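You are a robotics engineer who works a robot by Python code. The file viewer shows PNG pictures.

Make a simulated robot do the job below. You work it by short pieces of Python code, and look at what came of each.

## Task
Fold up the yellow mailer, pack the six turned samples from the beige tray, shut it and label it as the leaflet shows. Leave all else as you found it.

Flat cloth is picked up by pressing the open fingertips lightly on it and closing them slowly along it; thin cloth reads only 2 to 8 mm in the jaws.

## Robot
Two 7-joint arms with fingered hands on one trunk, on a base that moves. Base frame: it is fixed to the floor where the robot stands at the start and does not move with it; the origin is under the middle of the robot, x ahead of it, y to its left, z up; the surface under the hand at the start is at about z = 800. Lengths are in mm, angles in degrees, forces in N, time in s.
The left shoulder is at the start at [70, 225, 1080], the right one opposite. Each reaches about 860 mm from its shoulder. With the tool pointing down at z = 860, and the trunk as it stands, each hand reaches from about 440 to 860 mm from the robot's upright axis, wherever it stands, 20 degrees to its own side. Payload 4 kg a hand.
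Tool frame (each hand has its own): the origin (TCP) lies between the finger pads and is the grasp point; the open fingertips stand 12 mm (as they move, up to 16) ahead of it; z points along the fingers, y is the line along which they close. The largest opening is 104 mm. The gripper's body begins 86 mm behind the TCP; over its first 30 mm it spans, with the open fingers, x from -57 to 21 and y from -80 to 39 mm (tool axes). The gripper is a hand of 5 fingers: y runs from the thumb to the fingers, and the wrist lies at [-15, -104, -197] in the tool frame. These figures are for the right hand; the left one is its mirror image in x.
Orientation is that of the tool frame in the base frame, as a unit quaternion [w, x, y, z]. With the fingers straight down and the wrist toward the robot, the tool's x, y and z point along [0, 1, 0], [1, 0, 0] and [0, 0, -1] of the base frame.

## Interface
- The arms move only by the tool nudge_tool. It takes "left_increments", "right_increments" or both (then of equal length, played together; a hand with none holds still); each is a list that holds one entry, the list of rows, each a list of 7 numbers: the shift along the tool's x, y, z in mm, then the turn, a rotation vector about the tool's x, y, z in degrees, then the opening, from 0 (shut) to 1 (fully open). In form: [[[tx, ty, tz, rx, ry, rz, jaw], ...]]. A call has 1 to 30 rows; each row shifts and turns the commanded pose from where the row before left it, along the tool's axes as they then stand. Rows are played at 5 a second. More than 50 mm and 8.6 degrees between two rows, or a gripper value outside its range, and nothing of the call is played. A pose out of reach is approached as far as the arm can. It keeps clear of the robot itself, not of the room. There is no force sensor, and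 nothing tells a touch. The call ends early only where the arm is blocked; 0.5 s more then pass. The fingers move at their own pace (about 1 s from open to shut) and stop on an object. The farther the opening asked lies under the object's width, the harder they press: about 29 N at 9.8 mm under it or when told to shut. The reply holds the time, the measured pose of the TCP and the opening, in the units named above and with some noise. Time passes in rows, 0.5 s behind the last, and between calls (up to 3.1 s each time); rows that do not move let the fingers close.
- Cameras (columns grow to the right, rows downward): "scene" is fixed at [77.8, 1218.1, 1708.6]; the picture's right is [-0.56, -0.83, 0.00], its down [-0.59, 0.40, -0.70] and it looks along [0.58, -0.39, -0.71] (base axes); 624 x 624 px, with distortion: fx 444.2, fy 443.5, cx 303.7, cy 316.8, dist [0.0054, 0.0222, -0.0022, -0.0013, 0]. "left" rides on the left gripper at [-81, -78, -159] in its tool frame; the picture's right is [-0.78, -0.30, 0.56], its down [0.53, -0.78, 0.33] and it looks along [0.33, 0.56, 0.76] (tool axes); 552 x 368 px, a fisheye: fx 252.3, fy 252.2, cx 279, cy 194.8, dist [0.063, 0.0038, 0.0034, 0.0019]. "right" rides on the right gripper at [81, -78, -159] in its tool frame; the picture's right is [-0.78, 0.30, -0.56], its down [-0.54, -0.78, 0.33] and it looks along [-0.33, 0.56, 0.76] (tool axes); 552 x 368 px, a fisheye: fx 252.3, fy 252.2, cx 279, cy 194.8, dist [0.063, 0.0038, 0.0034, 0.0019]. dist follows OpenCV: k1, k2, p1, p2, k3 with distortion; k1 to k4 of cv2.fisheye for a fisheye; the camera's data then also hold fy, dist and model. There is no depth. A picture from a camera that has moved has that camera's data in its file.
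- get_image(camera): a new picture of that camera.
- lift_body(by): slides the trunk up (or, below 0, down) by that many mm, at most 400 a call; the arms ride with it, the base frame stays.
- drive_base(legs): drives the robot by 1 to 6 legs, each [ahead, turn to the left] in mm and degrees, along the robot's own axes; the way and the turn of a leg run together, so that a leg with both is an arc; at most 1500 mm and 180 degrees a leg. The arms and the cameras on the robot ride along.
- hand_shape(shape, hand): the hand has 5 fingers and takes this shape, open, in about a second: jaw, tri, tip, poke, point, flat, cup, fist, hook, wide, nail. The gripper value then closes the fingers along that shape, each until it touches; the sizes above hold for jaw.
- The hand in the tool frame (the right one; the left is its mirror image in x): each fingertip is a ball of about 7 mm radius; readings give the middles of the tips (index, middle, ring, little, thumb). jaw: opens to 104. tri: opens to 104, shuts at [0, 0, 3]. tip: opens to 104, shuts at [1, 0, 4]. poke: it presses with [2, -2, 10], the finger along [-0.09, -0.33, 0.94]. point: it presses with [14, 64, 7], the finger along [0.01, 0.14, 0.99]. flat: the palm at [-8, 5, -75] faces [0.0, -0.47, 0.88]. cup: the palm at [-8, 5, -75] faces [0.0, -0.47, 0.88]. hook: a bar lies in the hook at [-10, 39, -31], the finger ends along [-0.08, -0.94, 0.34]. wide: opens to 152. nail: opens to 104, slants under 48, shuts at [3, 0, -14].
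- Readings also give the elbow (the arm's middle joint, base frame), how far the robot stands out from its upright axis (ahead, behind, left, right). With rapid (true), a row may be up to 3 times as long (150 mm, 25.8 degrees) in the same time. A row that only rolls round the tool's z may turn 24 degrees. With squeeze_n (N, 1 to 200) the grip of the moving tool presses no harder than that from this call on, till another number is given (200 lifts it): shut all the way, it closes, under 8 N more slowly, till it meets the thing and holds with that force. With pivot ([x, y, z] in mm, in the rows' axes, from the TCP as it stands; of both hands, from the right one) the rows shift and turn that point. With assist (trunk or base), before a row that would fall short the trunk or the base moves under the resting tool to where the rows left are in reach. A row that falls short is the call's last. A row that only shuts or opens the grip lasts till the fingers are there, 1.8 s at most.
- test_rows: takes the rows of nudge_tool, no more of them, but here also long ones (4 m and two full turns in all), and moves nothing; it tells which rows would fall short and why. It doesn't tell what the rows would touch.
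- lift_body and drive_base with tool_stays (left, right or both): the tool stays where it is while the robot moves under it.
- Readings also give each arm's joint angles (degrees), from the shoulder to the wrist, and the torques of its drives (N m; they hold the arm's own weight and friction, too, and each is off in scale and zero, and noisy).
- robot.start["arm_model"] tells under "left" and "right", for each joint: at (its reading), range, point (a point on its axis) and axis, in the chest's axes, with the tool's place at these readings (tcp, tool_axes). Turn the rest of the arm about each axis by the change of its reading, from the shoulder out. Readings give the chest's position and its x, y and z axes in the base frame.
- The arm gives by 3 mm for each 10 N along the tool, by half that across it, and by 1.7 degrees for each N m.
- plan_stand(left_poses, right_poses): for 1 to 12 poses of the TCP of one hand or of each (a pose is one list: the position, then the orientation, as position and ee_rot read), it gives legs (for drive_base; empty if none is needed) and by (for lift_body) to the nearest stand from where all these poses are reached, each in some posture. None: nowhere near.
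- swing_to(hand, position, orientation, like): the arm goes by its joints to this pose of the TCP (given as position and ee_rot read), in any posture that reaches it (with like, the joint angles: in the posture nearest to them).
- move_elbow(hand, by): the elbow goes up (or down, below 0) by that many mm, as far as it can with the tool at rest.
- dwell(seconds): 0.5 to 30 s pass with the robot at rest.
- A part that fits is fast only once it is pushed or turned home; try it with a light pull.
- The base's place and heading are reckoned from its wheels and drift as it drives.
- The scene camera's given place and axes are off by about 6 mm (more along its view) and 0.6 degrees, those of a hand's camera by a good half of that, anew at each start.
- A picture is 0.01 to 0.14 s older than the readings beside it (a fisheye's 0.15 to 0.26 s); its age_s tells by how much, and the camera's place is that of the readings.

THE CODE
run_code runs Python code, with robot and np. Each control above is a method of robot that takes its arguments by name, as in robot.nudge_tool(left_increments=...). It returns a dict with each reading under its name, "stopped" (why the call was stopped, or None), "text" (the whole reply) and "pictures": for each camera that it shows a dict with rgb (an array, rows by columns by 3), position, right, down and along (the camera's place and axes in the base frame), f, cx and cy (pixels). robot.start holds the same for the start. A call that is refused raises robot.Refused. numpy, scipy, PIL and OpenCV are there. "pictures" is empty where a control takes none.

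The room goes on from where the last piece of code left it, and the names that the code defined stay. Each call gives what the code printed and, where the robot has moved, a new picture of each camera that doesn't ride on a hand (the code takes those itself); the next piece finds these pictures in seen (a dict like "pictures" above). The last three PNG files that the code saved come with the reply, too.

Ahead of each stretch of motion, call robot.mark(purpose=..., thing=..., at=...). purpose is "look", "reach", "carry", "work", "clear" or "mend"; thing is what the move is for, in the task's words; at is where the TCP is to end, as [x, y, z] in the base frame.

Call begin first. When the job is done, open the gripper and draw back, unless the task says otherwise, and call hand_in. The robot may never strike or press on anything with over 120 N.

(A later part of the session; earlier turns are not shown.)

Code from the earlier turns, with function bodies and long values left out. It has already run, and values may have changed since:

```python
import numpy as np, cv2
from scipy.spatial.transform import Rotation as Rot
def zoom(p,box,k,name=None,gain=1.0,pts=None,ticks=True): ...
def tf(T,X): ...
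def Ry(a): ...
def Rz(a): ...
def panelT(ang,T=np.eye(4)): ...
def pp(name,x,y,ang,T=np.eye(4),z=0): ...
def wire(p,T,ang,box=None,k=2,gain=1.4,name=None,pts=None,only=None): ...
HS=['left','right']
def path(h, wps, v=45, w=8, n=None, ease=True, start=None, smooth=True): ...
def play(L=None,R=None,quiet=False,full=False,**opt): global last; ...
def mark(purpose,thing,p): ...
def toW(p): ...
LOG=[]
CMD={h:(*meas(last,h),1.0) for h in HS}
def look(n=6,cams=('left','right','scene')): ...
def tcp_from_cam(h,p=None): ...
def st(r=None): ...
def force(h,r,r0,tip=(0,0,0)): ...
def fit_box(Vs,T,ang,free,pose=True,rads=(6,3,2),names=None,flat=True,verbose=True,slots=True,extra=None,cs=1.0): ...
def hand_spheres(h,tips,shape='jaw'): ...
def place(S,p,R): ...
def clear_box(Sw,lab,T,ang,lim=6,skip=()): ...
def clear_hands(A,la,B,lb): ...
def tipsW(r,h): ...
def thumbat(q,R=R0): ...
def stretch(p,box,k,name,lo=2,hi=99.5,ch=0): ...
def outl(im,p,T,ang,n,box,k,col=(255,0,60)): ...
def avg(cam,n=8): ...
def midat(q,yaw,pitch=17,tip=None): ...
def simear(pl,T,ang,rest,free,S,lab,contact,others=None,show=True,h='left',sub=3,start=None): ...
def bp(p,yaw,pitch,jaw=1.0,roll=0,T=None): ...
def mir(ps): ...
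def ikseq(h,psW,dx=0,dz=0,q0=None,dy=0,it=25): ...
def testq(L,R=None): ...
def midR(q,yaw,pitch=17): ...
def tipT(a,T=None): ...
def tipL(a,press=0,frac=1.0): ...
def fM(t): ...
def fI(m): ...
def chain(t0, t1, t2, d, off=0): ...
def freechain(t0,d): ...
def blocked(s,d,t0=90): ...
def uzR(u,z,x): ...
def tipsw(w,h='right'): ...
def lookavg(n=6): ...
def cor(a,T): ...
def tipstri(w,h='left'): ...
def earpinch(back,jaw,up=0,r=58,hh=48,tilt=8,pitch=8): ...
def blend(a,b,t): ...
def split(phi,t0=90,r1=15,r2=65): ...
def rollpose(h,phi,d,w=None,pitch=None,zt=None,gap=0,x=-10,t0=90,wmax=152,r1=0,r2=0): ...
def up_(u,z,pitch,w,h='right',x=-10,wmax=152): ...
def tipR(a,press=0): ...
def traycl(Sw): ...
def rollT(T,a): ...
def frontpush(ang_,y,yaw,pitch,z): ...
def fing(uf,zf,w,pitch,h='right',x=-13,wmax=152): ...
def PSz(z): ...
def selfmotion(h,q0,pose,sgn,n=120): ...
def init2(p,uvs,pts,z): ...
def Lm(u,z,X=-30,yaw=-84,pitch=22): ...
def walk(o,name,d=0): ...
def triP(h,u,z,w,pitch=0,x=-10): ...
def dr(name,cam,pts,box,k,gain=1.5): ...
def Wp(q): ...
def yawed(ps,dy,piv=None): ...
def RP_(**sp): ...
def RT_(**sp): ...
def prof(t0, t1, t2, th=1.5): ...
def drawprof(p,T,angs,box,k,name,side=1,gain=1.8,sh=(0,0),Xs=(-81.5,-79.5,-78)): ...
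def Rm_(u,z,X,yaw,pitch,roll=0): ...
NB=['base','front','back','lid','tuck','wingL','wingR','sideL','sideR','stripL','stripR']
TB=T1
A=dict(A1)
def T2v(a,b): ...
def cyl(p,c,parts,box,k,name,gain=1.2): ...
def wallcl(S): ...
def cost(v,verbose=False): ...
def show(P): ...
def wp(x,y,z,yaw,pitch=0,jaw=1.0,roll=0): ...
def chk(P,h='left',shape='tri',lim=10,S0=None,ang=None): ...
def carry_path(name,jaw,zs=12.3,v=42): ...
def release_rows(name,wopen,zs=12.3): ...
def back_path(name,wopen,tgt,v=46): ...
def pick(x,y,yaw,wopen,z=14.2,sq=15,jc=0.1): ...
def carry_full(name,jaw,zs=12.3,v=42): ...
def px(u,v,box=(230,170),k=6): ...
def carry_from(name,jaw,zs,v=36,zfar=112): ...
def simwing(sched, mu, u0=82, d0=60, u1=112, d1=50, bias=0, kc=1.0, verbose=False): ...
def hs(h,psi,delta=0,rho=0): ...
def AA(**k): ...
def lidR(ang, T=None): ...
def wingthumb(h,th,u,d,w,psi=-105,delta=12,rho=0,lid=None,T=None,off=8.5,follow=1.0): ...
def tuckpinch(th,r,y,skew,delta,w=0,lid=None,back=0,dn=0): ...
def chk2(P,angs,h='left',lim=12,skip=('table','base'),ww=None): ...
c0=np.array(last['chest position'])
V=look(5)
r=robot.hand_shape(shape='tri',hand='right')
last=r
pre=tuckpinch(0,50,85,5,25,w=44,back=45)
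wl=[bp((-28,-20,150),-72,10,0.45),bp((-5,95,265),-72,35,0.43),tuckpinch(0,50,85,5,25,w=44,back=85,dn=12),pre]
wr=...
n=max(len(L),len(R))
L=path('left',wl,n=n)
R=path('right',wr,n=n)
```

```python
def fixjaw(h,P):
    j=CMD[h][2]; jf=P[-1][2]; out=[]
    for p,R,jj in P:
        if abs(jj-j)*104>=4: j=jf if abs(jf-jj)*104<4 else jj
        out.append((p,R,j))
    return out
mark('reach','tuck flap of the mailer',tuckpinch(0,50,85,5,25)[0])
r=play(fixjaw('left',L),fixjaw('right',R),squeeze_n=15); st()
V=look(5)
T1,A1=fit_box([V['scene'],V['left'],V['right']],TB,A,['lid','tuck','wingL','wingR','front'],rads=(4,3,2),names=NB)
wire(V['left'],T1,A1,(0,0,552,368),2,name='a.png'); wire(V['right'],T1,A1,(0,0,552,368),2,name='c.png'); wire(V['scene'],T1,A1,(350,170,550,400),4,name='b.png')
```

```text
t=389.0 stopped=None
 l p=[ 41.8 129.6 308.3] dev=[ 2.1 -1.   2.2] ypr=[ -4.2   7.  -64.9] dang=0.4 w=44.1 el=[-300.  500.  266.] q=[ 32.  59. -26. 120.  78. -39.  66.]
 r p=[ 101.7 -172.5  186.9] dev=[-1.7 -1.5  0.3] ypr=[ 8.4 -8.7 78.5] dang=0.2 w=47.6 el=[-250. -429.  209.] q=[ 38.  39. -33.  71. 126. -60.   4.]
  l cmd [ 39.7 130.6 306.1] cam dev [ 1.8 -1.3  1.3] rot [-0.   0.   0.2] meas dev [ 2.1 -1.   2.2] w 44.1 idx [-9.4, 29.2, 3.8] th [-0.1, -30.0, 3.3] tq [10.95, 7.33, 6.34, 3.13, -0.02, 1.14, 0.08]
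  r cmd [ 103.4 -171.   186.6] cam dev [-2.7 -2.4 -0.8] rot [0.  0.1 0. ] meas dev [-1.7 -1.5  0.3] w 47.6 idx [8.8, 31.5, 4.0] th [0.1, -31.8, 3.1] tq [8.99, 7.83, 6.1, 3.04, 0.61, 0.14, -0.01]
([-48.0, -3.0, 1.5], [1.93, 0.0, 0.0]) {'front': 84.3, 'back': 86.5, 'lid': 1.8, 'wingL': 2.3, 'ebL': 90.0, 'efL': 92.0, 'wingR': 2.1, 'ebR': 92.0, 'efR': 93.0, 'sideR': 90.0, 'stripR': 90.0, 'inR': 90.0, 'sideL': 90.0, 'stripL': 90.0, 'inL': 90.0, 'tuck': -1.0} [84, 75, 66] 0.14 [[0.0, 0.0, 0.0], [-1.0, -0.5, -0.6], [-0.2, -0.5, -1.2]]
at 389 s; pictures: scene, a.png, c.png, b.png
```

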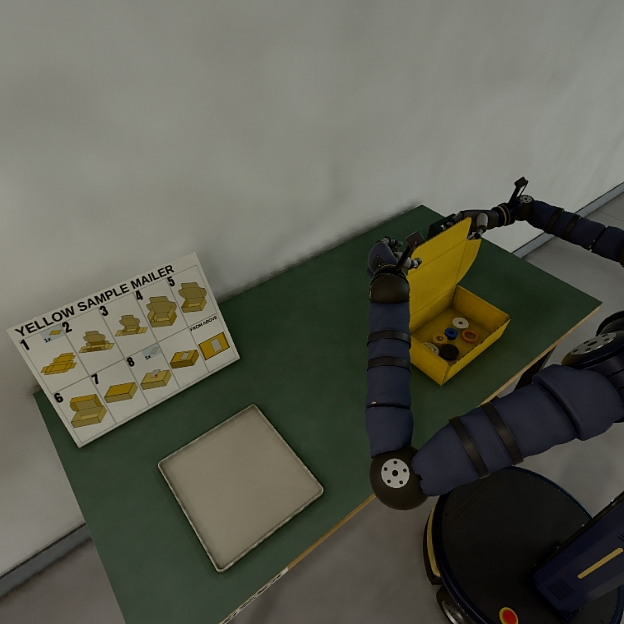

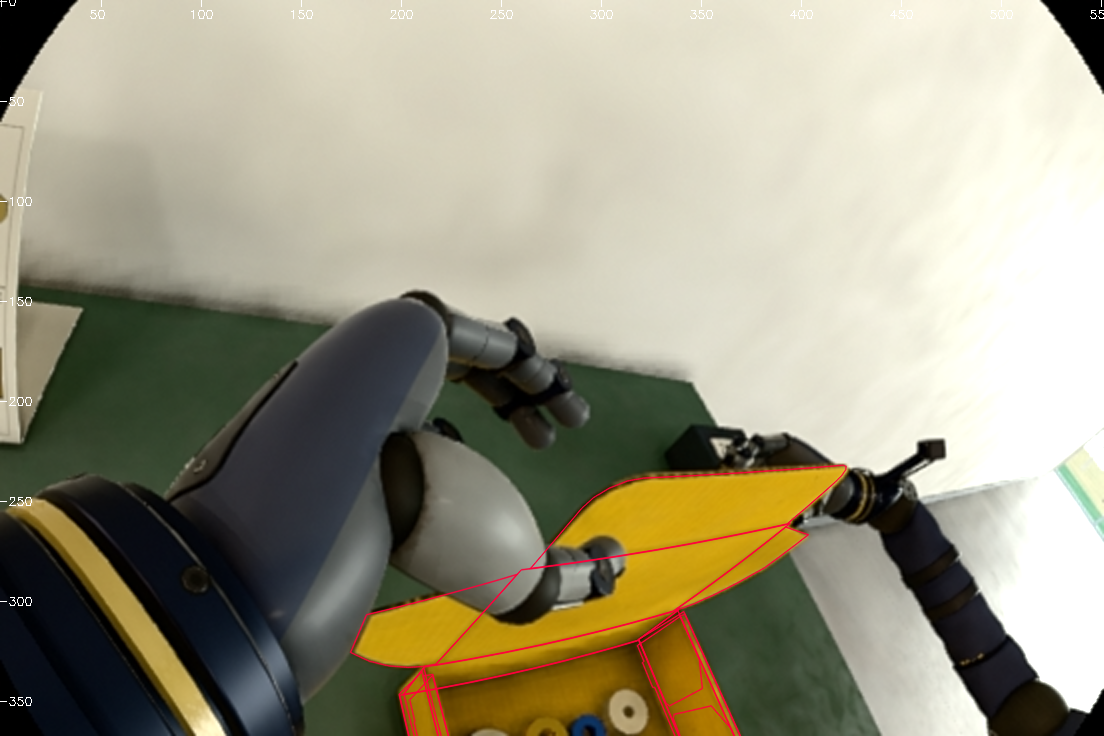

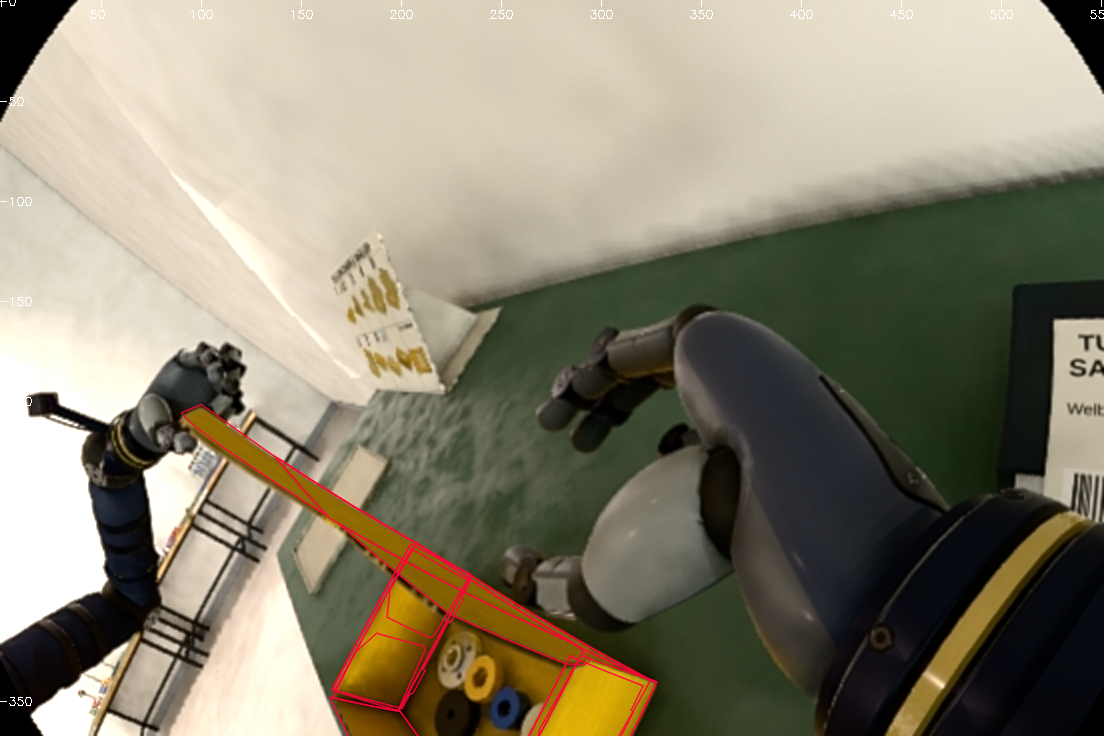

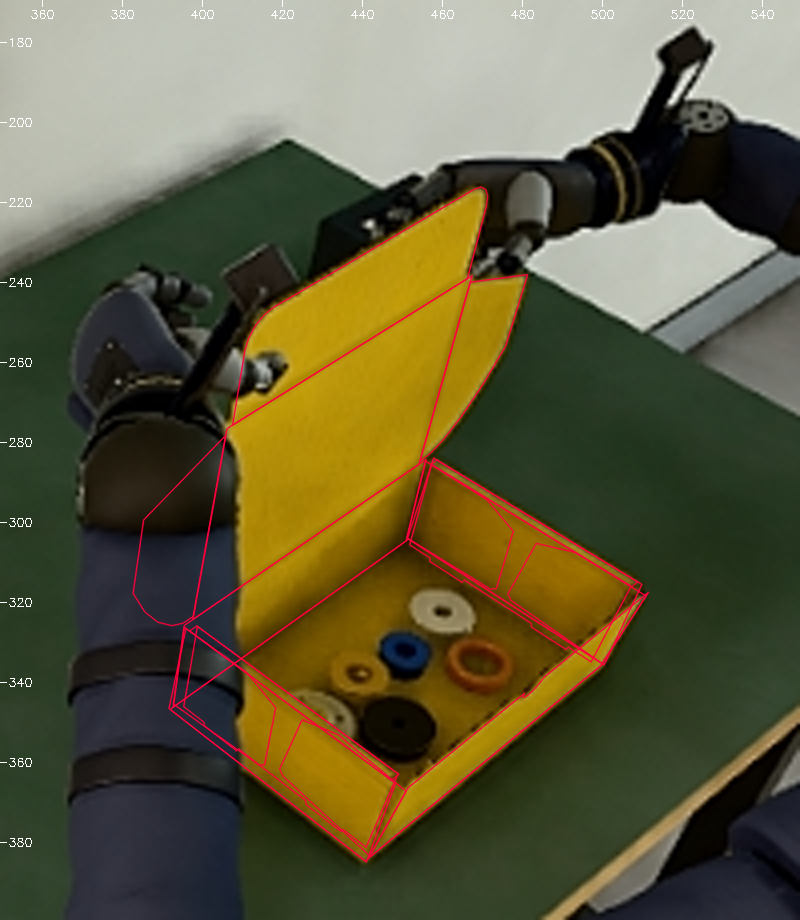

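```python
VLAB2=V; TB=T1.copy(); TB[1,3]=-2.3; A=A1
lfree=last; rfree=last
L=path('left',[tuckpinch(0,50,85,5,25,w=30)],v=18)
r=play(fixjaw('left',L)+[tuckpinch(0,50,85,5,25,w=0)],squeeze_n=12); print(last['left_gripper_width'],last['left_fingertips'],force('left',last,lfree))
def tk(t): return tuckpinch(t,50,85,np.interp(t,[0,12,35,70,100],[5,12,10,0,-10]),25,w=0,lid=A['lid']+np.interp(t,[0,15,40,100],[0,4,4,1]))
mark('work','tuck flap of the mailer',tk(98)[0])
L=[tk(t) for t in (2,5,9,14,20,27,34,41)]
if testq(L):
    r=play(L); print(last['left_gripper_width'],last['left_fingertips'],force('left',last,lfree))
    V=look(4)
    T1,A1=fit_box([V['scene'],V['left'],V['right']],TB,AA(tuck=36,lid=A['lid']+5),['lid','tuck','wingL','wingR'],rads=(8,4,2),names=NB)
    wire(V['left'],T1,A1,(0,0,552,368),2,name='a.png'); wire(V['right'],T1,A1,(0,100,400,368),2,name='c.png'); wire(V['scene'],T1,A1,(350,170,550,400),4,name='b.png')
```

```text
t=392.6 stopped=None
 l p=[ 42.4  88.5 288.7] dev=[ 1.2 -0.1  1.6] ypr=[ -4.3   7.  -64.8] dang=0.4 w=0.5 el=[-277.  469.  238.] q=[ 33.  52. -30. 121.  65. -41.  73.]
 r p=[ 101.8 -172.6  186.5] dev=[-1.6 -1.6 -0.1] ypr=[ 8.4 -8.7 78.5] dang=0.2 w=47.6 el=[-250. -429.  209.] q=[ 38.  39. -33.  71. 126. -60.   4.]
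0.5 [[-8.9, 6.2, 3.2], [9.8, 5.0, 3.2], [24.7, -7.1, -60.9], [35.6, -7.1, -67.3], [0.0, -8.5, 3.3]] [ 0.9 -0.4 -0.3]
OK
t=394.7 stopped=None
 l p=[ -6.9  88.3 279.4] dev=[-0.5  1.2  6.4] ypr=[-57.7  72.  -34.3] dang=0.4 w=1.2 el=[-359.  479.  205.] q=[  9.  52. -28. 125.  37.   7.  50.]
 r p=[  99.8 -174.   186.4] dev=[-3.6 -3.  -0.2] ypr=[ 9.  -8.1 78.6] dang=0.3 w=47.6 el=[-250. -429.  209.] q=[ 38.  39. -33.  71. 126. -61.   3.]
1.2 [[-7.9, 11.0, 4.5], [9.9, 3.0, 2.0], [24.9, -4.4, -66.1], [37.0, -4.7, -71.8], [-3.0, -6.2, 2.5]] [ 6.2 -1.4 10.5]
([-47.7, -1.8, 1.5], [1.91, 0.0, 0.0]) {'front': 84.3, 'back': 86.5, 'lid': 13.2, 'wingL': 3.6, 'ebL': 90.0, 'efL': 92.0, 'wingR': 1.9, 'ebR': 92.0, 'efR': 93.0, 'sideR': 90.0, 'stripR': 90.0, 'inR': 90.0, 'sideL': 90.0, 'stripL': 90.0, 'inL': 90.0, 'tuck': 8.4} [99, 62, 82] 0.16 [[-0.0, 0.0, 0.0], [-0.1, 1.1, 0.3], [-0.9, 0.2, -1.1]]
at 395 s; pictures: scene, a.png, c.png, b.png
```

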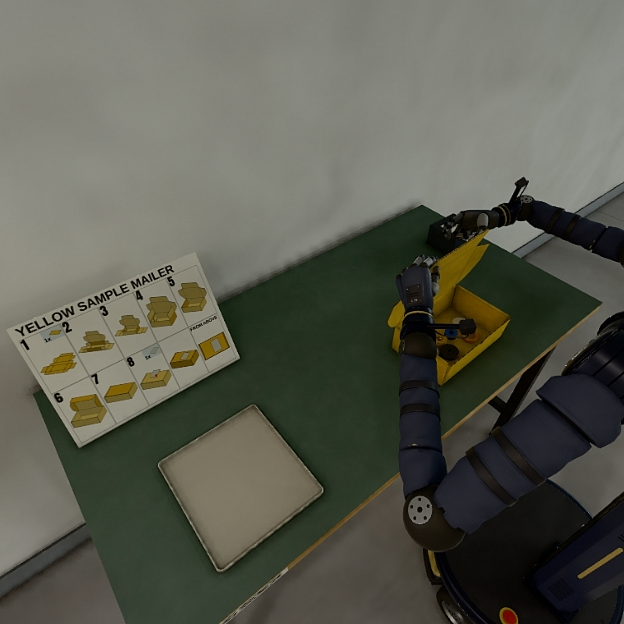

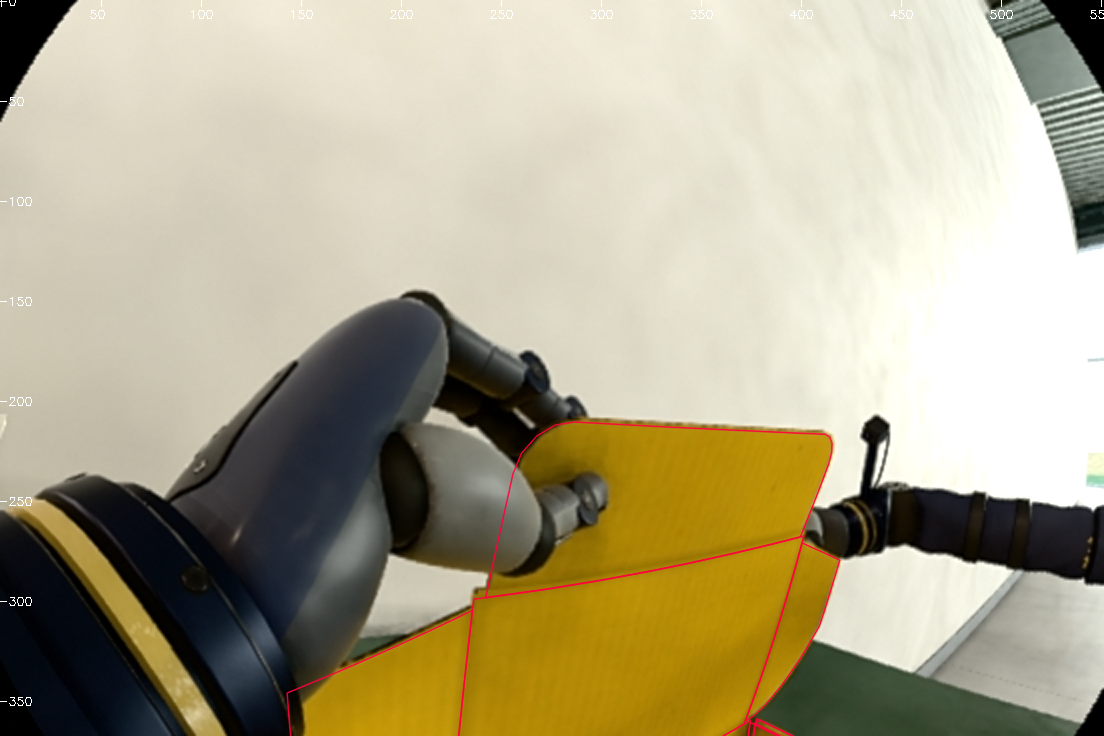

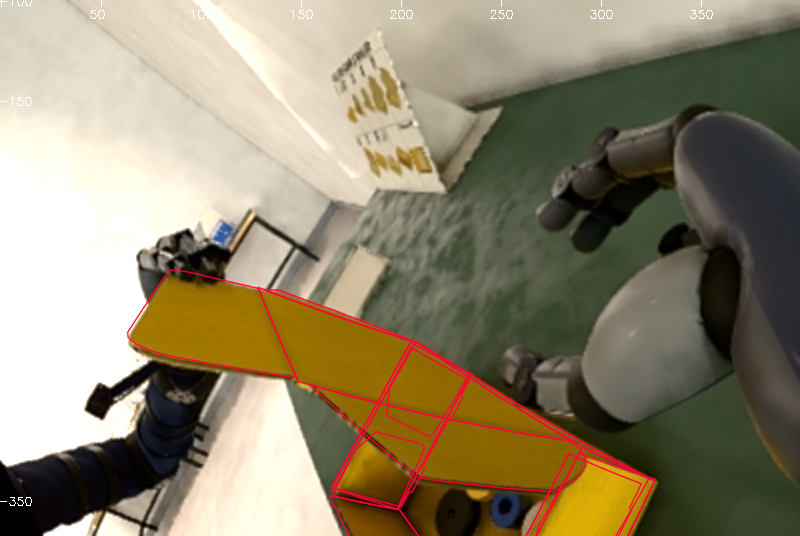

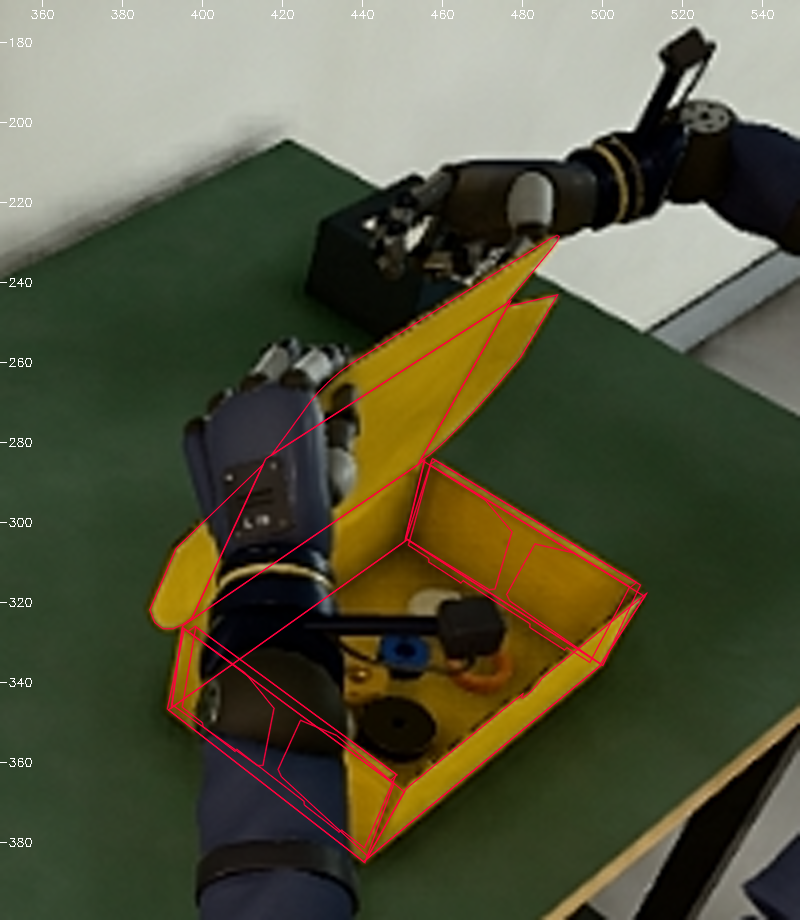

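```python
def inpanel(P,name,ang,T): return tf(np.linalg.inv(panelT(ang,T)[name]),P)
def tipsCam(h):
    p,R=tcp_from_cam(h); return p+np.array(last[h+'_fingertips'])@R.T
print(np.round(inpanel(tipsCam('left'),'tuck',A1,T1)[[0,1,4]]-[316,0,0],1))
print(np.round(inpanel(tipsW(last,'left'),'tuck',A1,T1)[[0,1,4]]-[316,0,0],1))
print(np.round(inpanel(CMD['left'][0][None],'tuck',A1,T1)-[316,0,0],1))
st()
```

```text
[[59.8 81.4 -5.4]
 [42.8 91.  -7.1]
 [47.3 85.1  6.9]]
[[59.  81.4 -5.3]
 [41.9 91.  -7. ]
 [46.4 85.1  7. ]]
[[42.2 87.5  2.5]]
  l cmd [ -6.4  87.1 273. ] cam dev [-0.6  1.2  7.2] rot [-0.5 -0.2 -0. ] meas dev [-0.5  1.2  6.4] w 1.2 idx [-7.9, 11.0, 4.5] th [-3.0, -6.2, 2.5] tq [5.7, 9.28, 2.43, 2.04, -0.39, -0.75, -0.3]
  r cmd [ 103.4 -171.   186.6] cam dev [-3.3 -3.2 -0.2] rot [-0. -0.  0.] meas dev [-3.6 -3.  -0.2] w 47.6 idx [8.8, 31.5, 4.0] th [0.1, -31.8, 3.1] tq [8.98, 8.95, 6.4, 2.92, 0.69, 0.03, 0.0]
at 395 s; pictures: none, as the robot has not moved
```

```python
def tk(t,r_=48): 
    lid=A['lid']+np.interp(t,[40,100],[4,1]); beta=t+lid-3.5; hand=np.interp(t,[41,65,100],[53,60,86])
    return tuckpinch(t,r_,86,hand-beta,25,w=0,lid=lid)
L=[tk(t) for t in (45,51,57,63,69)]
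r=play(L,squeeze_n=22); print(last['left_gripper_width'],last['left_fingertips'],force('left',last,lfree))
V=look(4)
T1,A1=fit_box([V['scene'],V['left'],V['right']],TB,AA(tuck=58,lid=A['lid']+6),['lid','tuck','wingL','wingR'],rads=(10,5,2),names=NB)
print(np.round(inpanel(tipsCam('left'),'tuck',A1,T1)[[0,1,4]]-[316,0,0],1))
wire(V['right'],T1,A1,(0,100,400,368),2,name='c.png'); wire(V['scene'],T1,A1,(350,170,550,400),4,name='b.png')
```

```text
t=396.2 stopped=None
 l p=[-14.7  87.6 258.4] dev=[-1.1 -0.2  5.4] ypr=[-60.7  78.3 -24.3] dang=0.4 w=0.2 el=[-367.  470.  198.] q=[  7.  51. -32. 119.  30.  22.  45.]
 r p=[ 100.2 -174.4  186.2] dev=[-3.2 -3.4 -0.4] ypr=[ 8.4 -8.7 78.5] dang=0.2 w=47.6 el=[-250. -433.  213.] q=[ 38.  39. -33.  71. 126. -60.   4.]
0.2 [[-13.6, 4.2, 2.3], [10.7, 4.8, 4.0], [24.9, -4.4, -66.1], [37.0, -4.7, -71.8], [-1.4, -6.6, 1.9]] [ 3.  -0.4  7.6]
([-47.7, -2.5, 1.5], [2.04, 0.0, 0.0]) {'front': 84.3, 'back': 86.5, 'lid': 7.0, 'wingL': 2.9, 'ebL': 90.0, 'efL': 92.0, 'wingR': 2.4, 'ebR': 92.0, 'efR': 93.0, 'sideR': 90.0, 'stripR': 90.0, 'inR': 90.0, 'sideL': 90.0, 'stripL': 90.0, 'inL': 90.0, 'tuck': 59.3} [77, 56, 88] 0.2 [[0.0, 0.0, 0.0], [-0.9, -1.1, 0.7], [0.7, 1.4, 0.3]]
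[[58.1 81.4 -4.8]
 [35.4 90.  -5.6]
 [47.1 86.8  5.9]]
at 396 s; pictures: scene, c.png, b.png
```

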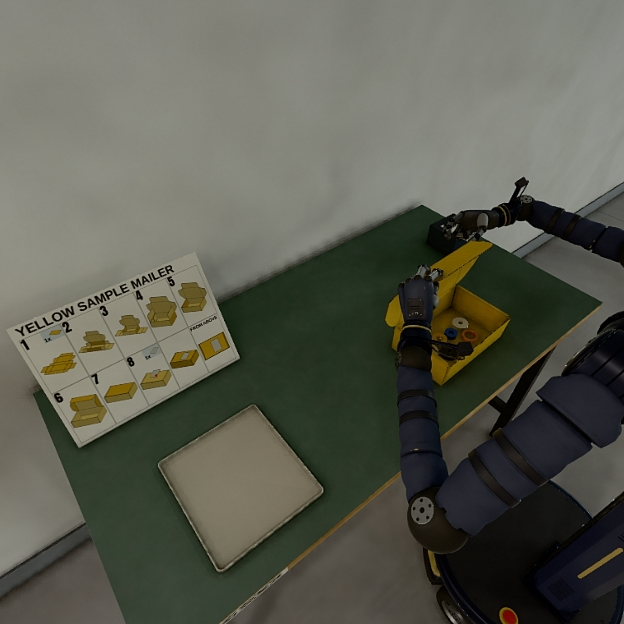

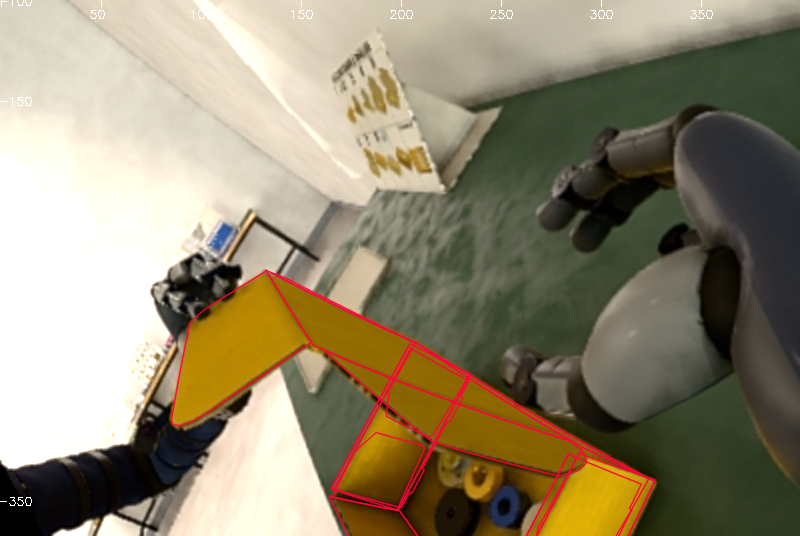

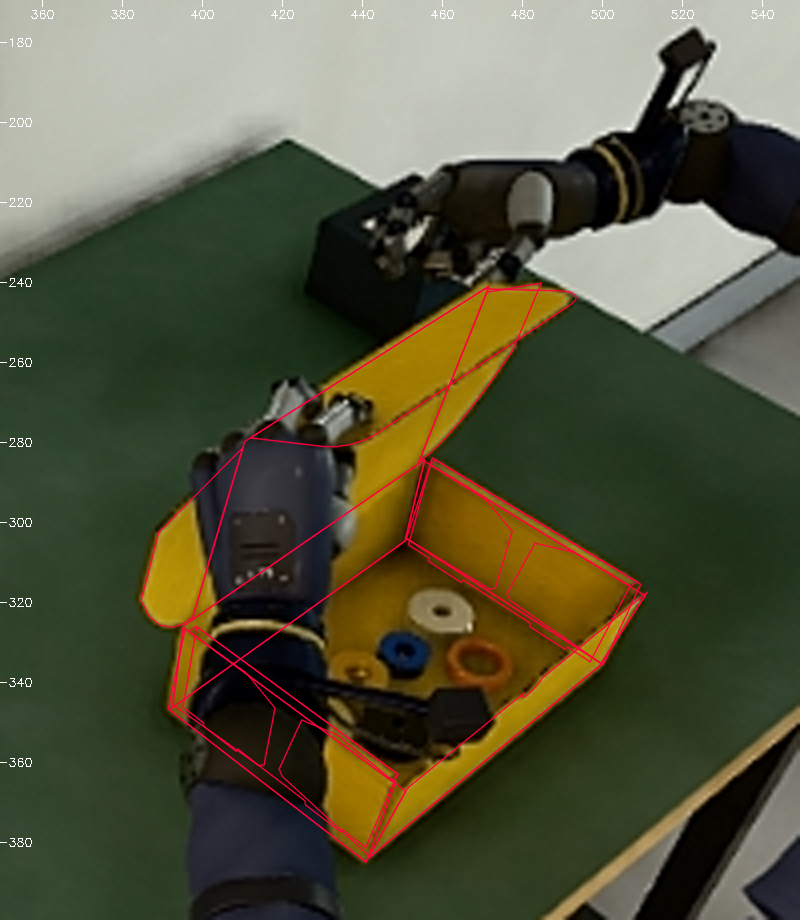

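```python
def tk(t,r_=47): 
    lid=A['lid']+np.interp(t,[40,100],[4,1.5]); beta=t+lid-3.5; hand=np.interp(t,[69,103],[63,88])
    return tuckpinch(t,r_,86,hand-beta,25,w=0,lid=lid)
ths=(74,81,88,95,100,103); L=[tk(t) for t in ths]
print(chk2(L,[AA(tuck=t-7,lid=3.5) for t in ths],ww=1)); 
if testq(L):
    r=play(L); print(last['left_gripper_width'],last['left_fingertips'],force('left',last,lfree))
    V=look(4)
    T1,A1=fit_box([V['scene'],V['left'],V['right']],TB,AA(tuck=96,lid=A['lid']+2),['lid','tuck','wingL','wingR'],rads=(8,4,2),names=NB)
    print(np.round(inpanel(tipsCam('left'),'tuck',A1,T1)[[0,1,4]]-[316,0,0],1))
    wire(V['right'],T1,A1,(0,100,400,368),2,name='c.png'); wire(V['scene'],T1,A1,(350,170,550,400),4,name='b.png')
```

```text
{'thumb-tuck': 6, 'middle-tuck': -7, 'index-tuck': -7}
OK
t=397.9 stopped=None
 l p=[-13.5  88.5 229.8] dev=[-1.9  0.6  4.3] ypr=[-63.   89.7  -1.5] dang=0.7 w=0.2 el=[-345.  440.  172.] q=[ 11.  44. -38. 103.  15.  49.  36.]
 r p=[ 100.4 -174.3  187. ] dev=[-3.  -3.3  0.4] ypr=[ 8.4 -8.7 78.5] dang=0.2 w=47.6 el=[-250. -433.  213.] q=[ 38.  39. -33.  71. 126. -60.   4.]
0.2 [[-4.8, 4.9, 3.0], [7.7, 7.7, 4.4], [24.9, -4.4, -66.1], [37.0, -4.7, -71.8], [2.4, -5.6, 2.0]] [-2.5  2.5  3.9]
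([-47.2, -2.2, 1.5], [1.55, 0.0, 0.0]) {'front': 84.3, 'back': 86.5, 'lid': 3.4, 'wingL': 4.3, 'ebL': 90.0, 'efL': 92.0, 'wingR': 1.6, 'ebR': 92.0, 'efR': 93.0, 'sideR': 90.0, 'stripR': 90.0, 'inR': 90.0, 'sideL': 90.0, 'stripL': 90.0, 'inL': 90.0, 'tuck': 99.8} [86, 51, 54] 0.21 [[-0.0, -0.0, 0.0], [-0.0, -1.7, -0.2], [1.2, 1.4, 0.7]]
[[53.  82.1 -6.4]
 [40.8 86.2 -6.7]
 [49.1 86.   5.2]]
at 398 s; pictures: scene, c.png, b.png
```

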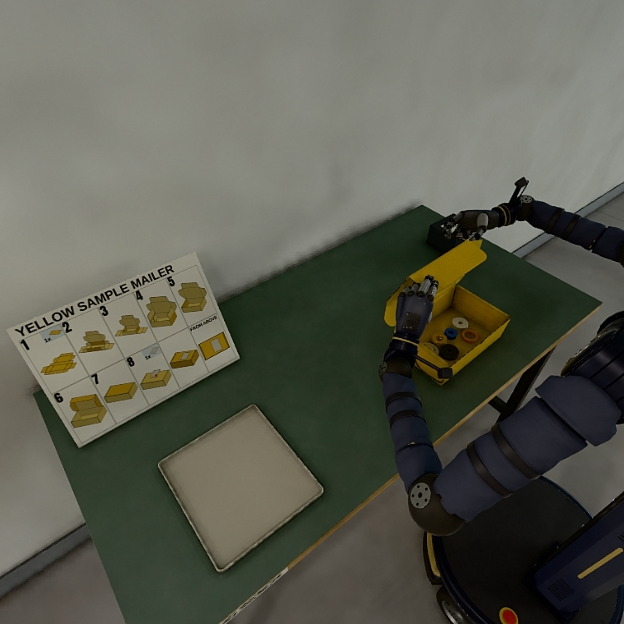

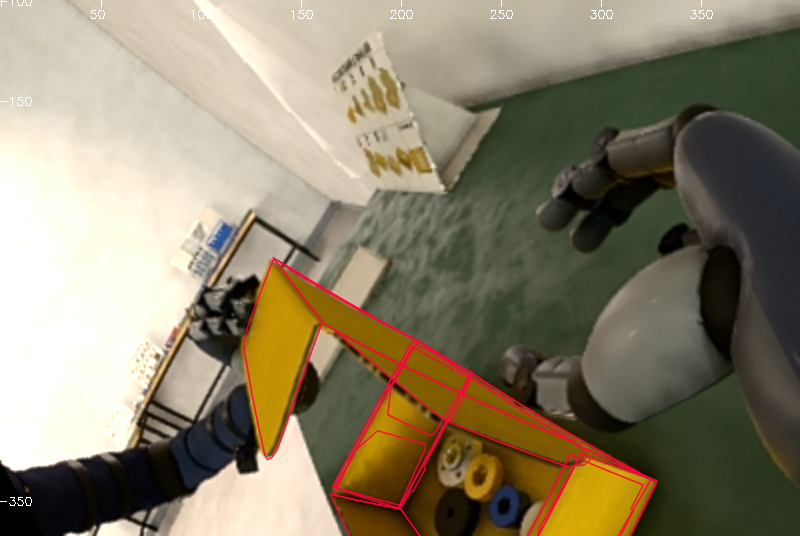

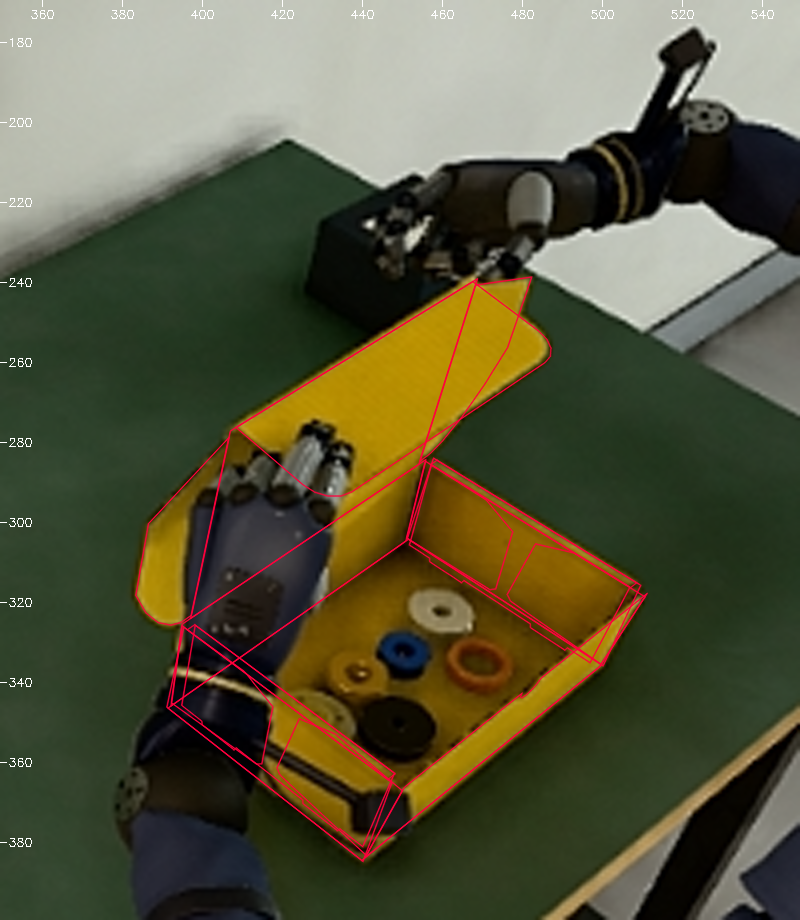

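```python
TB=T1.copy(); A=dict(A1)
def addoff(P,o): return [(p+np.array(o,float),R,j) for p,R,j in P]
def rw(t,**k): return wingthumb('right',t,110,np.interp(t,[0,96],[61,50]),48,**k)
ths=(0,7,15,25,36,47,58,68,77,84)
R=addoff([rw(0,off=17)]+[rw(t) for t in ths],(1.5,1.5,0)); R=[(p,R_,CMD['right'][2]) for p,R_,j in R]
print(chk2(R,[AA(wingR=t) for t in (0,)+ths],'right'))
mark('work','right wing of the lid',R[-1][0])
if testq(None,R):
    r=play(None,R); st()
    V=look(4)
    T1,A1=fit_box([V['scene'],V['left'],V['right']],TB,AA(wingR=80),['lid','tuck','wingL','wingR'],rads=(8,4,2),names=NB)
    print(np.round(inpanel(tipsCam('right'),'wingR',A1,T1)[[4]]-[158,-118.5,0],1),np.round(inpanel(tipsCam('right'),'lid',A1,T1)[[0,1]]-[158,0,0],1))
    wire(V['right'],T1,A1,(100,100,450,368),3,name='c.png'); wire(V['scene'],T1,A1,(350,170,550,400),4,name='b.png'); wire(V['left'],T1,A1,(100,100,500,368),3,name='a.png')
```

```text
{'thumb-wingR': -2, 'index-lid': 3, 'index-wingR': 7, 'middle-lid': 4, 'middle-wingR': 7}
OK
t=400.6 stopped=None
 l p=[-14.1  89.6 229.5] dev=[-2.6  1.7  4. ] ypr=[-63.6  89.6  -1.4] dang=0.8 w=0.4 el=[-343.  444.  174.] q=[ 12.  45. -38. 103.  15.  49.  37.]
 r p=[  25.3 -126.3  188. ] dev=[-0.7 -0.9 -0.5] ypr=[16.6 -0.6 77.9] dang=0.6 w=47.8 el=[-305. -453.  200.] q=[ 25.  45. -31.  95. 122. -48.   9.]
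  l cmd [-11.5  87.9 225.5] cam dev [-1.9  1.6  4.4] rot [-0.3 -0.5 -0.4] meas dev [-2.6  1.7  4. ] w 0.4 idx [-6.9, 4.8, 2.4] th [3.9, -6.1, 1.9] tq [8.03, 6.84, 3.78, 3.52, -0.02, -0.52, -0.04]
  r cmd [  26.  -125.4  188.5] cam dev [-1.4 -0.3  0.6] rot [-0.1  0.   0.5] meas dev [-0.7 -0.9 -0.5] w 47.8 idx [8.8, 31.5, 4.0] th [0.1, -31.8, 3.1] tq [6.91, 8.43, 6.09, 3.62, 0.57, 0.08, 0.02]
([-71.2, 13.6, 1.5], [-12.51, 0.0, 0.0]) {'front': 84.3, 'back': 86.5, 'lid': 2.3, 'wingL': 3.6, 'ebL': 90.0, 'efL': 92.0, 'wingR': 8.1, 'ebR': 92.0, 'efR': 93.0, 'sideR': 90.0, 'stripR': 90.0, 'inR': 90.0, 'sideL': 90.0, 'stripL': 90.0, 'inL': 90.0, 'tuck': 99.4} [89, 23, 67] 0.2 [[0.0, -0.0, 0.0], [-0.7, -0.1, -1.0], [-0.1, -0.7, -0.8]]
[[110.9  -8.8  -7.5]] [[120.2 -94.7 -59.8]
 [102.8 -98.3 -61.4]]
at 401 s; pictures: scene, c.png, b.png, a.png
```

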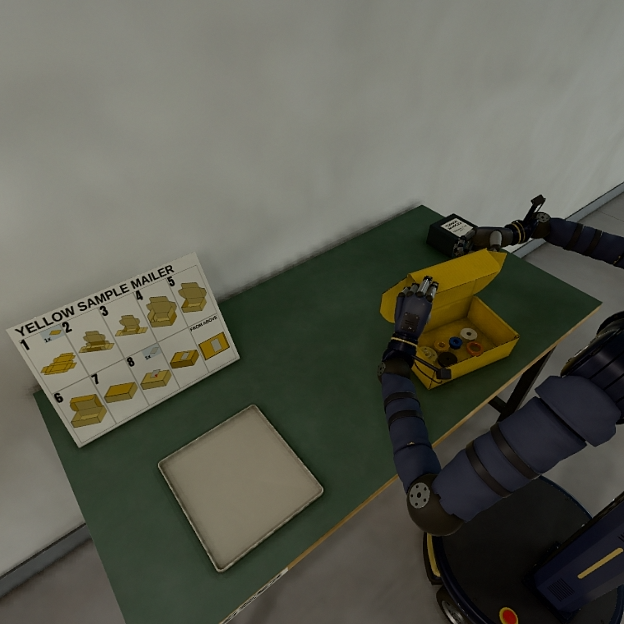

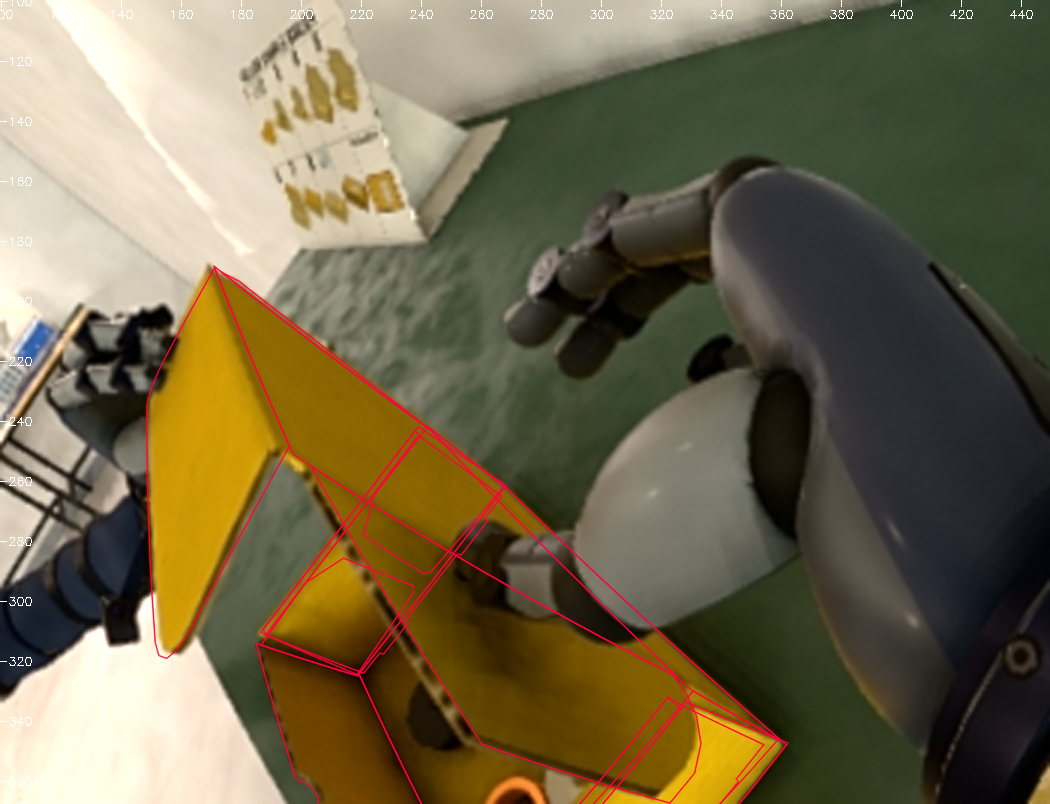

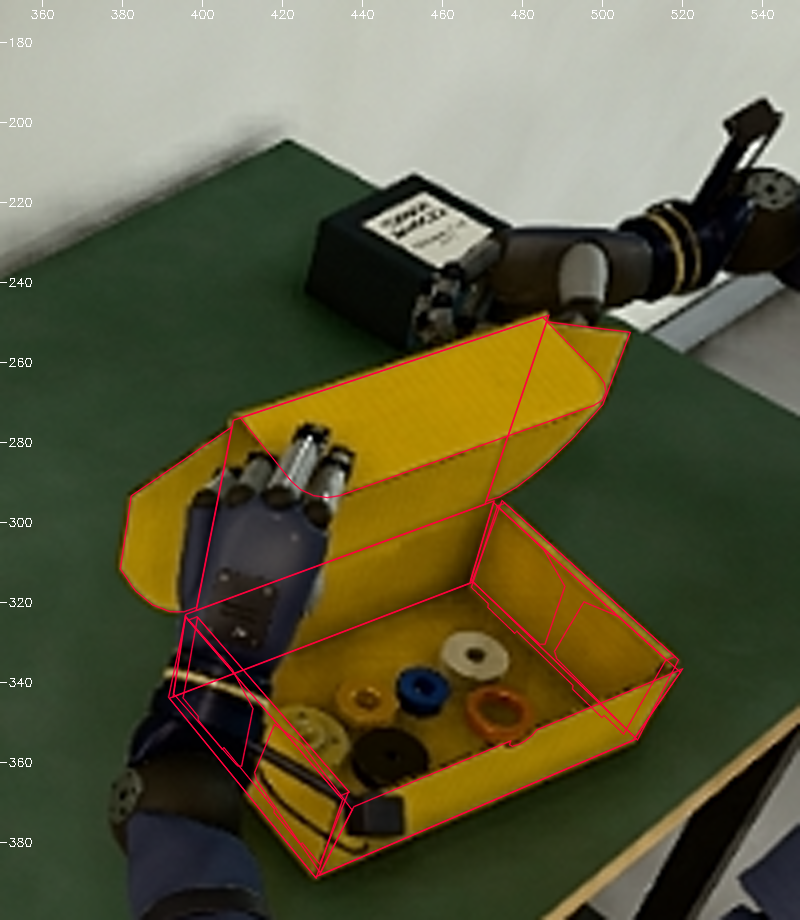

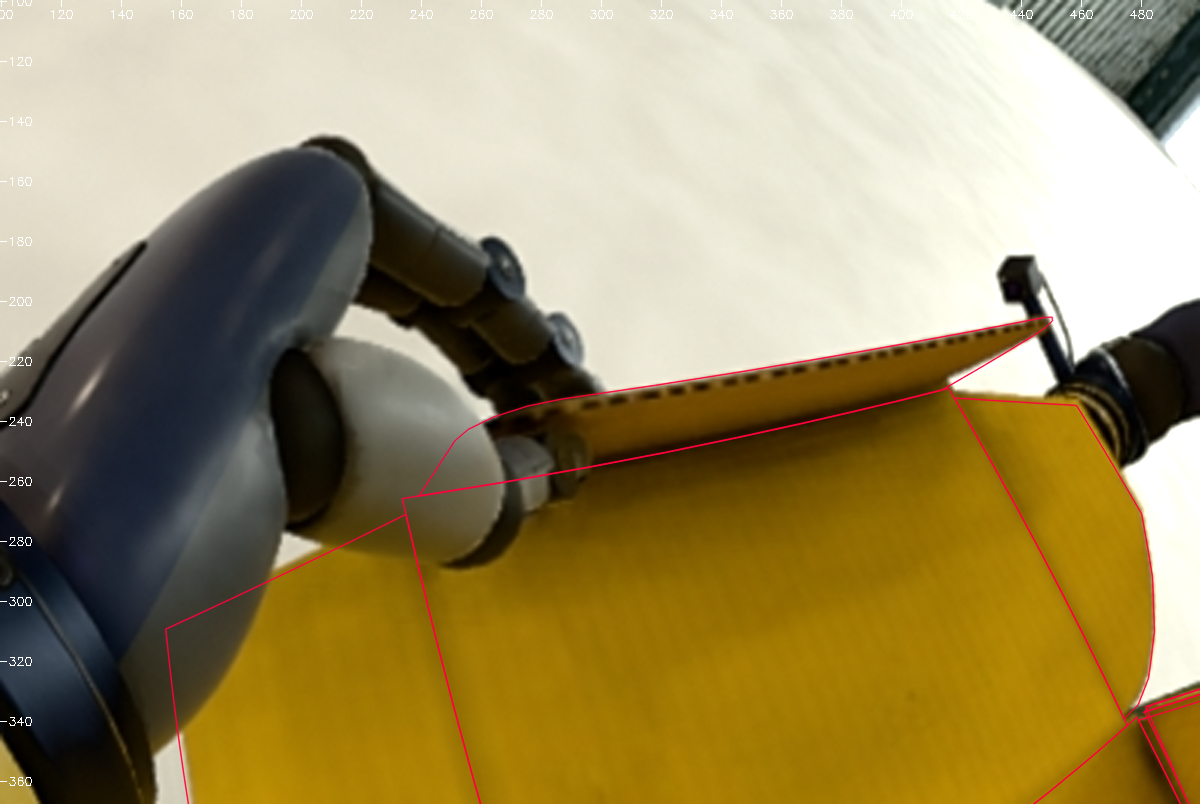

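```python
TB=T1.copy(); A=dict(A1)
def wingpinch(h,th,u,d,thh,delta=10,w=0,T=None,lid=None,dn=0,rho=0,back=0):
    T=TB if T is None else T; s=1 if h=='left' else -1; k='wingL' if s>0 else 'wingR'; a=AA(**{k:th})
    if lid is not None: a['lid']=lid
    c=np.ravel(pp(k,158+u,s*(118.5+d),a,T,z=dn)); R=T[:3,:3]@hs(h,-90+thh,delta,rho)
    return (c-R@np.array([0,0,3.2+back]),R,w/104)
j0=CMD['right'][2]
wr=[wingthumb('right',5,110,45,48,psi=-108,off=20),wingthumb('right',5,110,92,48,psi=-98,off=12),wingpinch('right',5,110,92,2,w=48),wingpinch('right',5,110,53,6,w=48)]
wr=[(p,R_,j0) for p,R_,j in wr]
R=path('right',wr,v=25); print(len(R),chk2(R,AA(wingR=5),'right'))
piv=tcp_from_cam('left')[0]
def Tyaw(dy,T=None,c=None):
    T=TB if T is None else T; c=piv if c is None else c; M=np.eye(4); M[:3,:3]=Rz(dy); M[:3,3]=c-Rz(dy)@c; return M@T
ths=[8,16,26,36,46,56,65]
F=[wingpinch('right',t,110,53,np.interp(t,[8,65],[8,38]),T=Tyaw(np.interp(t,[8,26,46,65],[-1,-2,1,7]))) for t in ths]
print(ikseq('right',R+F)); testq(None,R+F)
SLw=place(hand_spheres('left',np.array(last['left_fingertips']),'tri')[0],*CMD['left'][:2]); lLw=hand_spheres('left',np.array(last['left_fingertips']),'tri')[1]
S,l=hand_spheres('right',tipstri(2,'right'),'tri'); print(clear_hands(place(S,*F[-1][:2]),l,SLw,lLw))
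```

```text
10 {'thumb-lid': 10, 'thumb-wingR': 2}
(array([ 39,  28, 127,   4,  52,  60,  88]), np.float64(0.0), array([-24,   5,  -8, 139,   2, -32,  84]), array([-535., -254.,  100.]))
OK
(206, 'thumb', 'index')
at 401 s; pictures: scene
```

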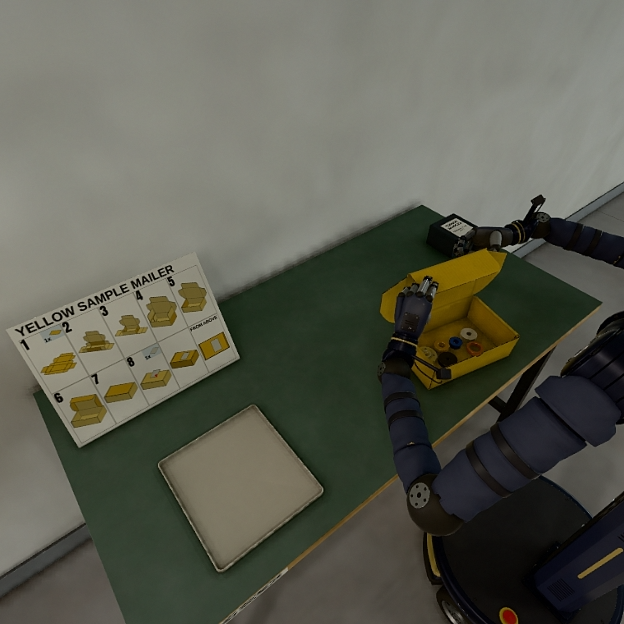

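```python
wr=[wingthumb('right',5,110,45,48,psi=-106,off=20,delta=9),wingthumb('right',5,110,92,48,psi=-98,off=12,delta=5),wingpinch('right',5,110,92,2,w=48,delta=2),wingpinch('right',5,110,53,4,w=48,delta=0)]
wr=[(p,R_,j0) for p,R_,j in wr]
R=path('right',wr,v=25); print(len(R),chk2(R,AA(wingR=5),'right'))
ths=[8,16,26,36,46,56]
F=[wingpinch('right',t,110,53,np.interp(t,[8,56],[6,27]),delta=0,T=Tyaw(np.interp(t,[8,26,46,56],[-1,-2,2,7]))) for t in ths]
print(ikseq('right',R+F))
mark('mend','right wing of the lid',R[-1][0])
if testq(None,R):
    r=play(None,R); st(); rfree=last
    V=look(4)
    T1,A1=fit_box([V['scene'],V['left'],V['right']],TB,AA(wingR=5),['lid','tuck','wingL','wingR'],rads=(5,3,2),names=NB)
    print(np.round(inpanel(tipsCam('right'),'wingR',A1,T1)[[0,1,4]]-[158,-118.5,0],1))
    wire(V['right'],T1,A1,(100,100,450,368),3,name='c.png')
```

```text
10 {'thumb-lid': 10, 'thumb-wingR': 2}
(array([ 40,  35, 128,  12,  52,  58, 117]), np.float64(0.0), array([-23,  13,  -1, 130,  48, -21,  55]), array([-527., -297.,  103.]))
OK
t=403.1 stopped=None
 l p=[-13.7  89.9 229.9] dev=[-2.1  2.   4.4] ypr=[-63.3  89.7  -1.3] dang=0.8 w=0.1 el=[-343.  447.  175.] q=[ 12.  45. -38. 102.  15.  49.  37.]
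 r p=[ -27.3 -176.2  188.7] dev=[ 0.1 -1.4  0.8] ypr=[34.6 51.2 89.9] dang=0.1 w=48.3 el=[-468. -469.  186.] q=[-15.  48. -10. 121. 129.  -8.   2.]
  l cmd [-11.5  87.9 225.5] cam dev [-1.5  1.8  4.8] rot [-0.3 -0.6 -0.3] meas dev [-2.1  2.   4.4] w 0.1 idx [-9.1, 4.0, 3.2] th [2.4, -6.8, 1.8] tq [7.17, 7.1, 3.1, 3.66, -0.2, -0.27, 0.04]
  r cmd [ -27.5 -174.8  187.9] cam dev [-2.8 -0.8 -0.1] rot [ 0.1  0.  -0.1] meas dev [ 0.1 -1.4  0.8] w 48.3 idx [8.8, 31.5, 4.0] th [-0.6, -32.7, 3.0] tq [2.04, 10.97, 5.31, 4.19, 0.02, 0.02, 0.02]
([-71.8, 14.9, 1.5], [-12.91, 0.0, 0.0]) {'front': 84.3, 'back': 86.5, 'lid': 2.2, 'wingL': 4.2, 'ebL': 90.0, 'efL': 92.0, 'wingR': 5.7, 'ebR': 92.0, 'efR': 93.0, 'sideR': 90.0, 'stripR': 90.0, 'inR': 90.0, 'sideL': 90.0, 'stripL': 90.0, 'inL': 90.0, 'tuck': 102.4} [100, 46, 57] 0.26 [[-0.0, 0.1, 0.0], [-0.6, -0.0, -2.0], [2.6, -1.9, 0.1]]
[[119.4 -53.2 -31.3]
 [101.6 -53.3 -31.1]
 [108.6 -56.3  32.6]]
at 403 s; pictures: scene, c.png
```

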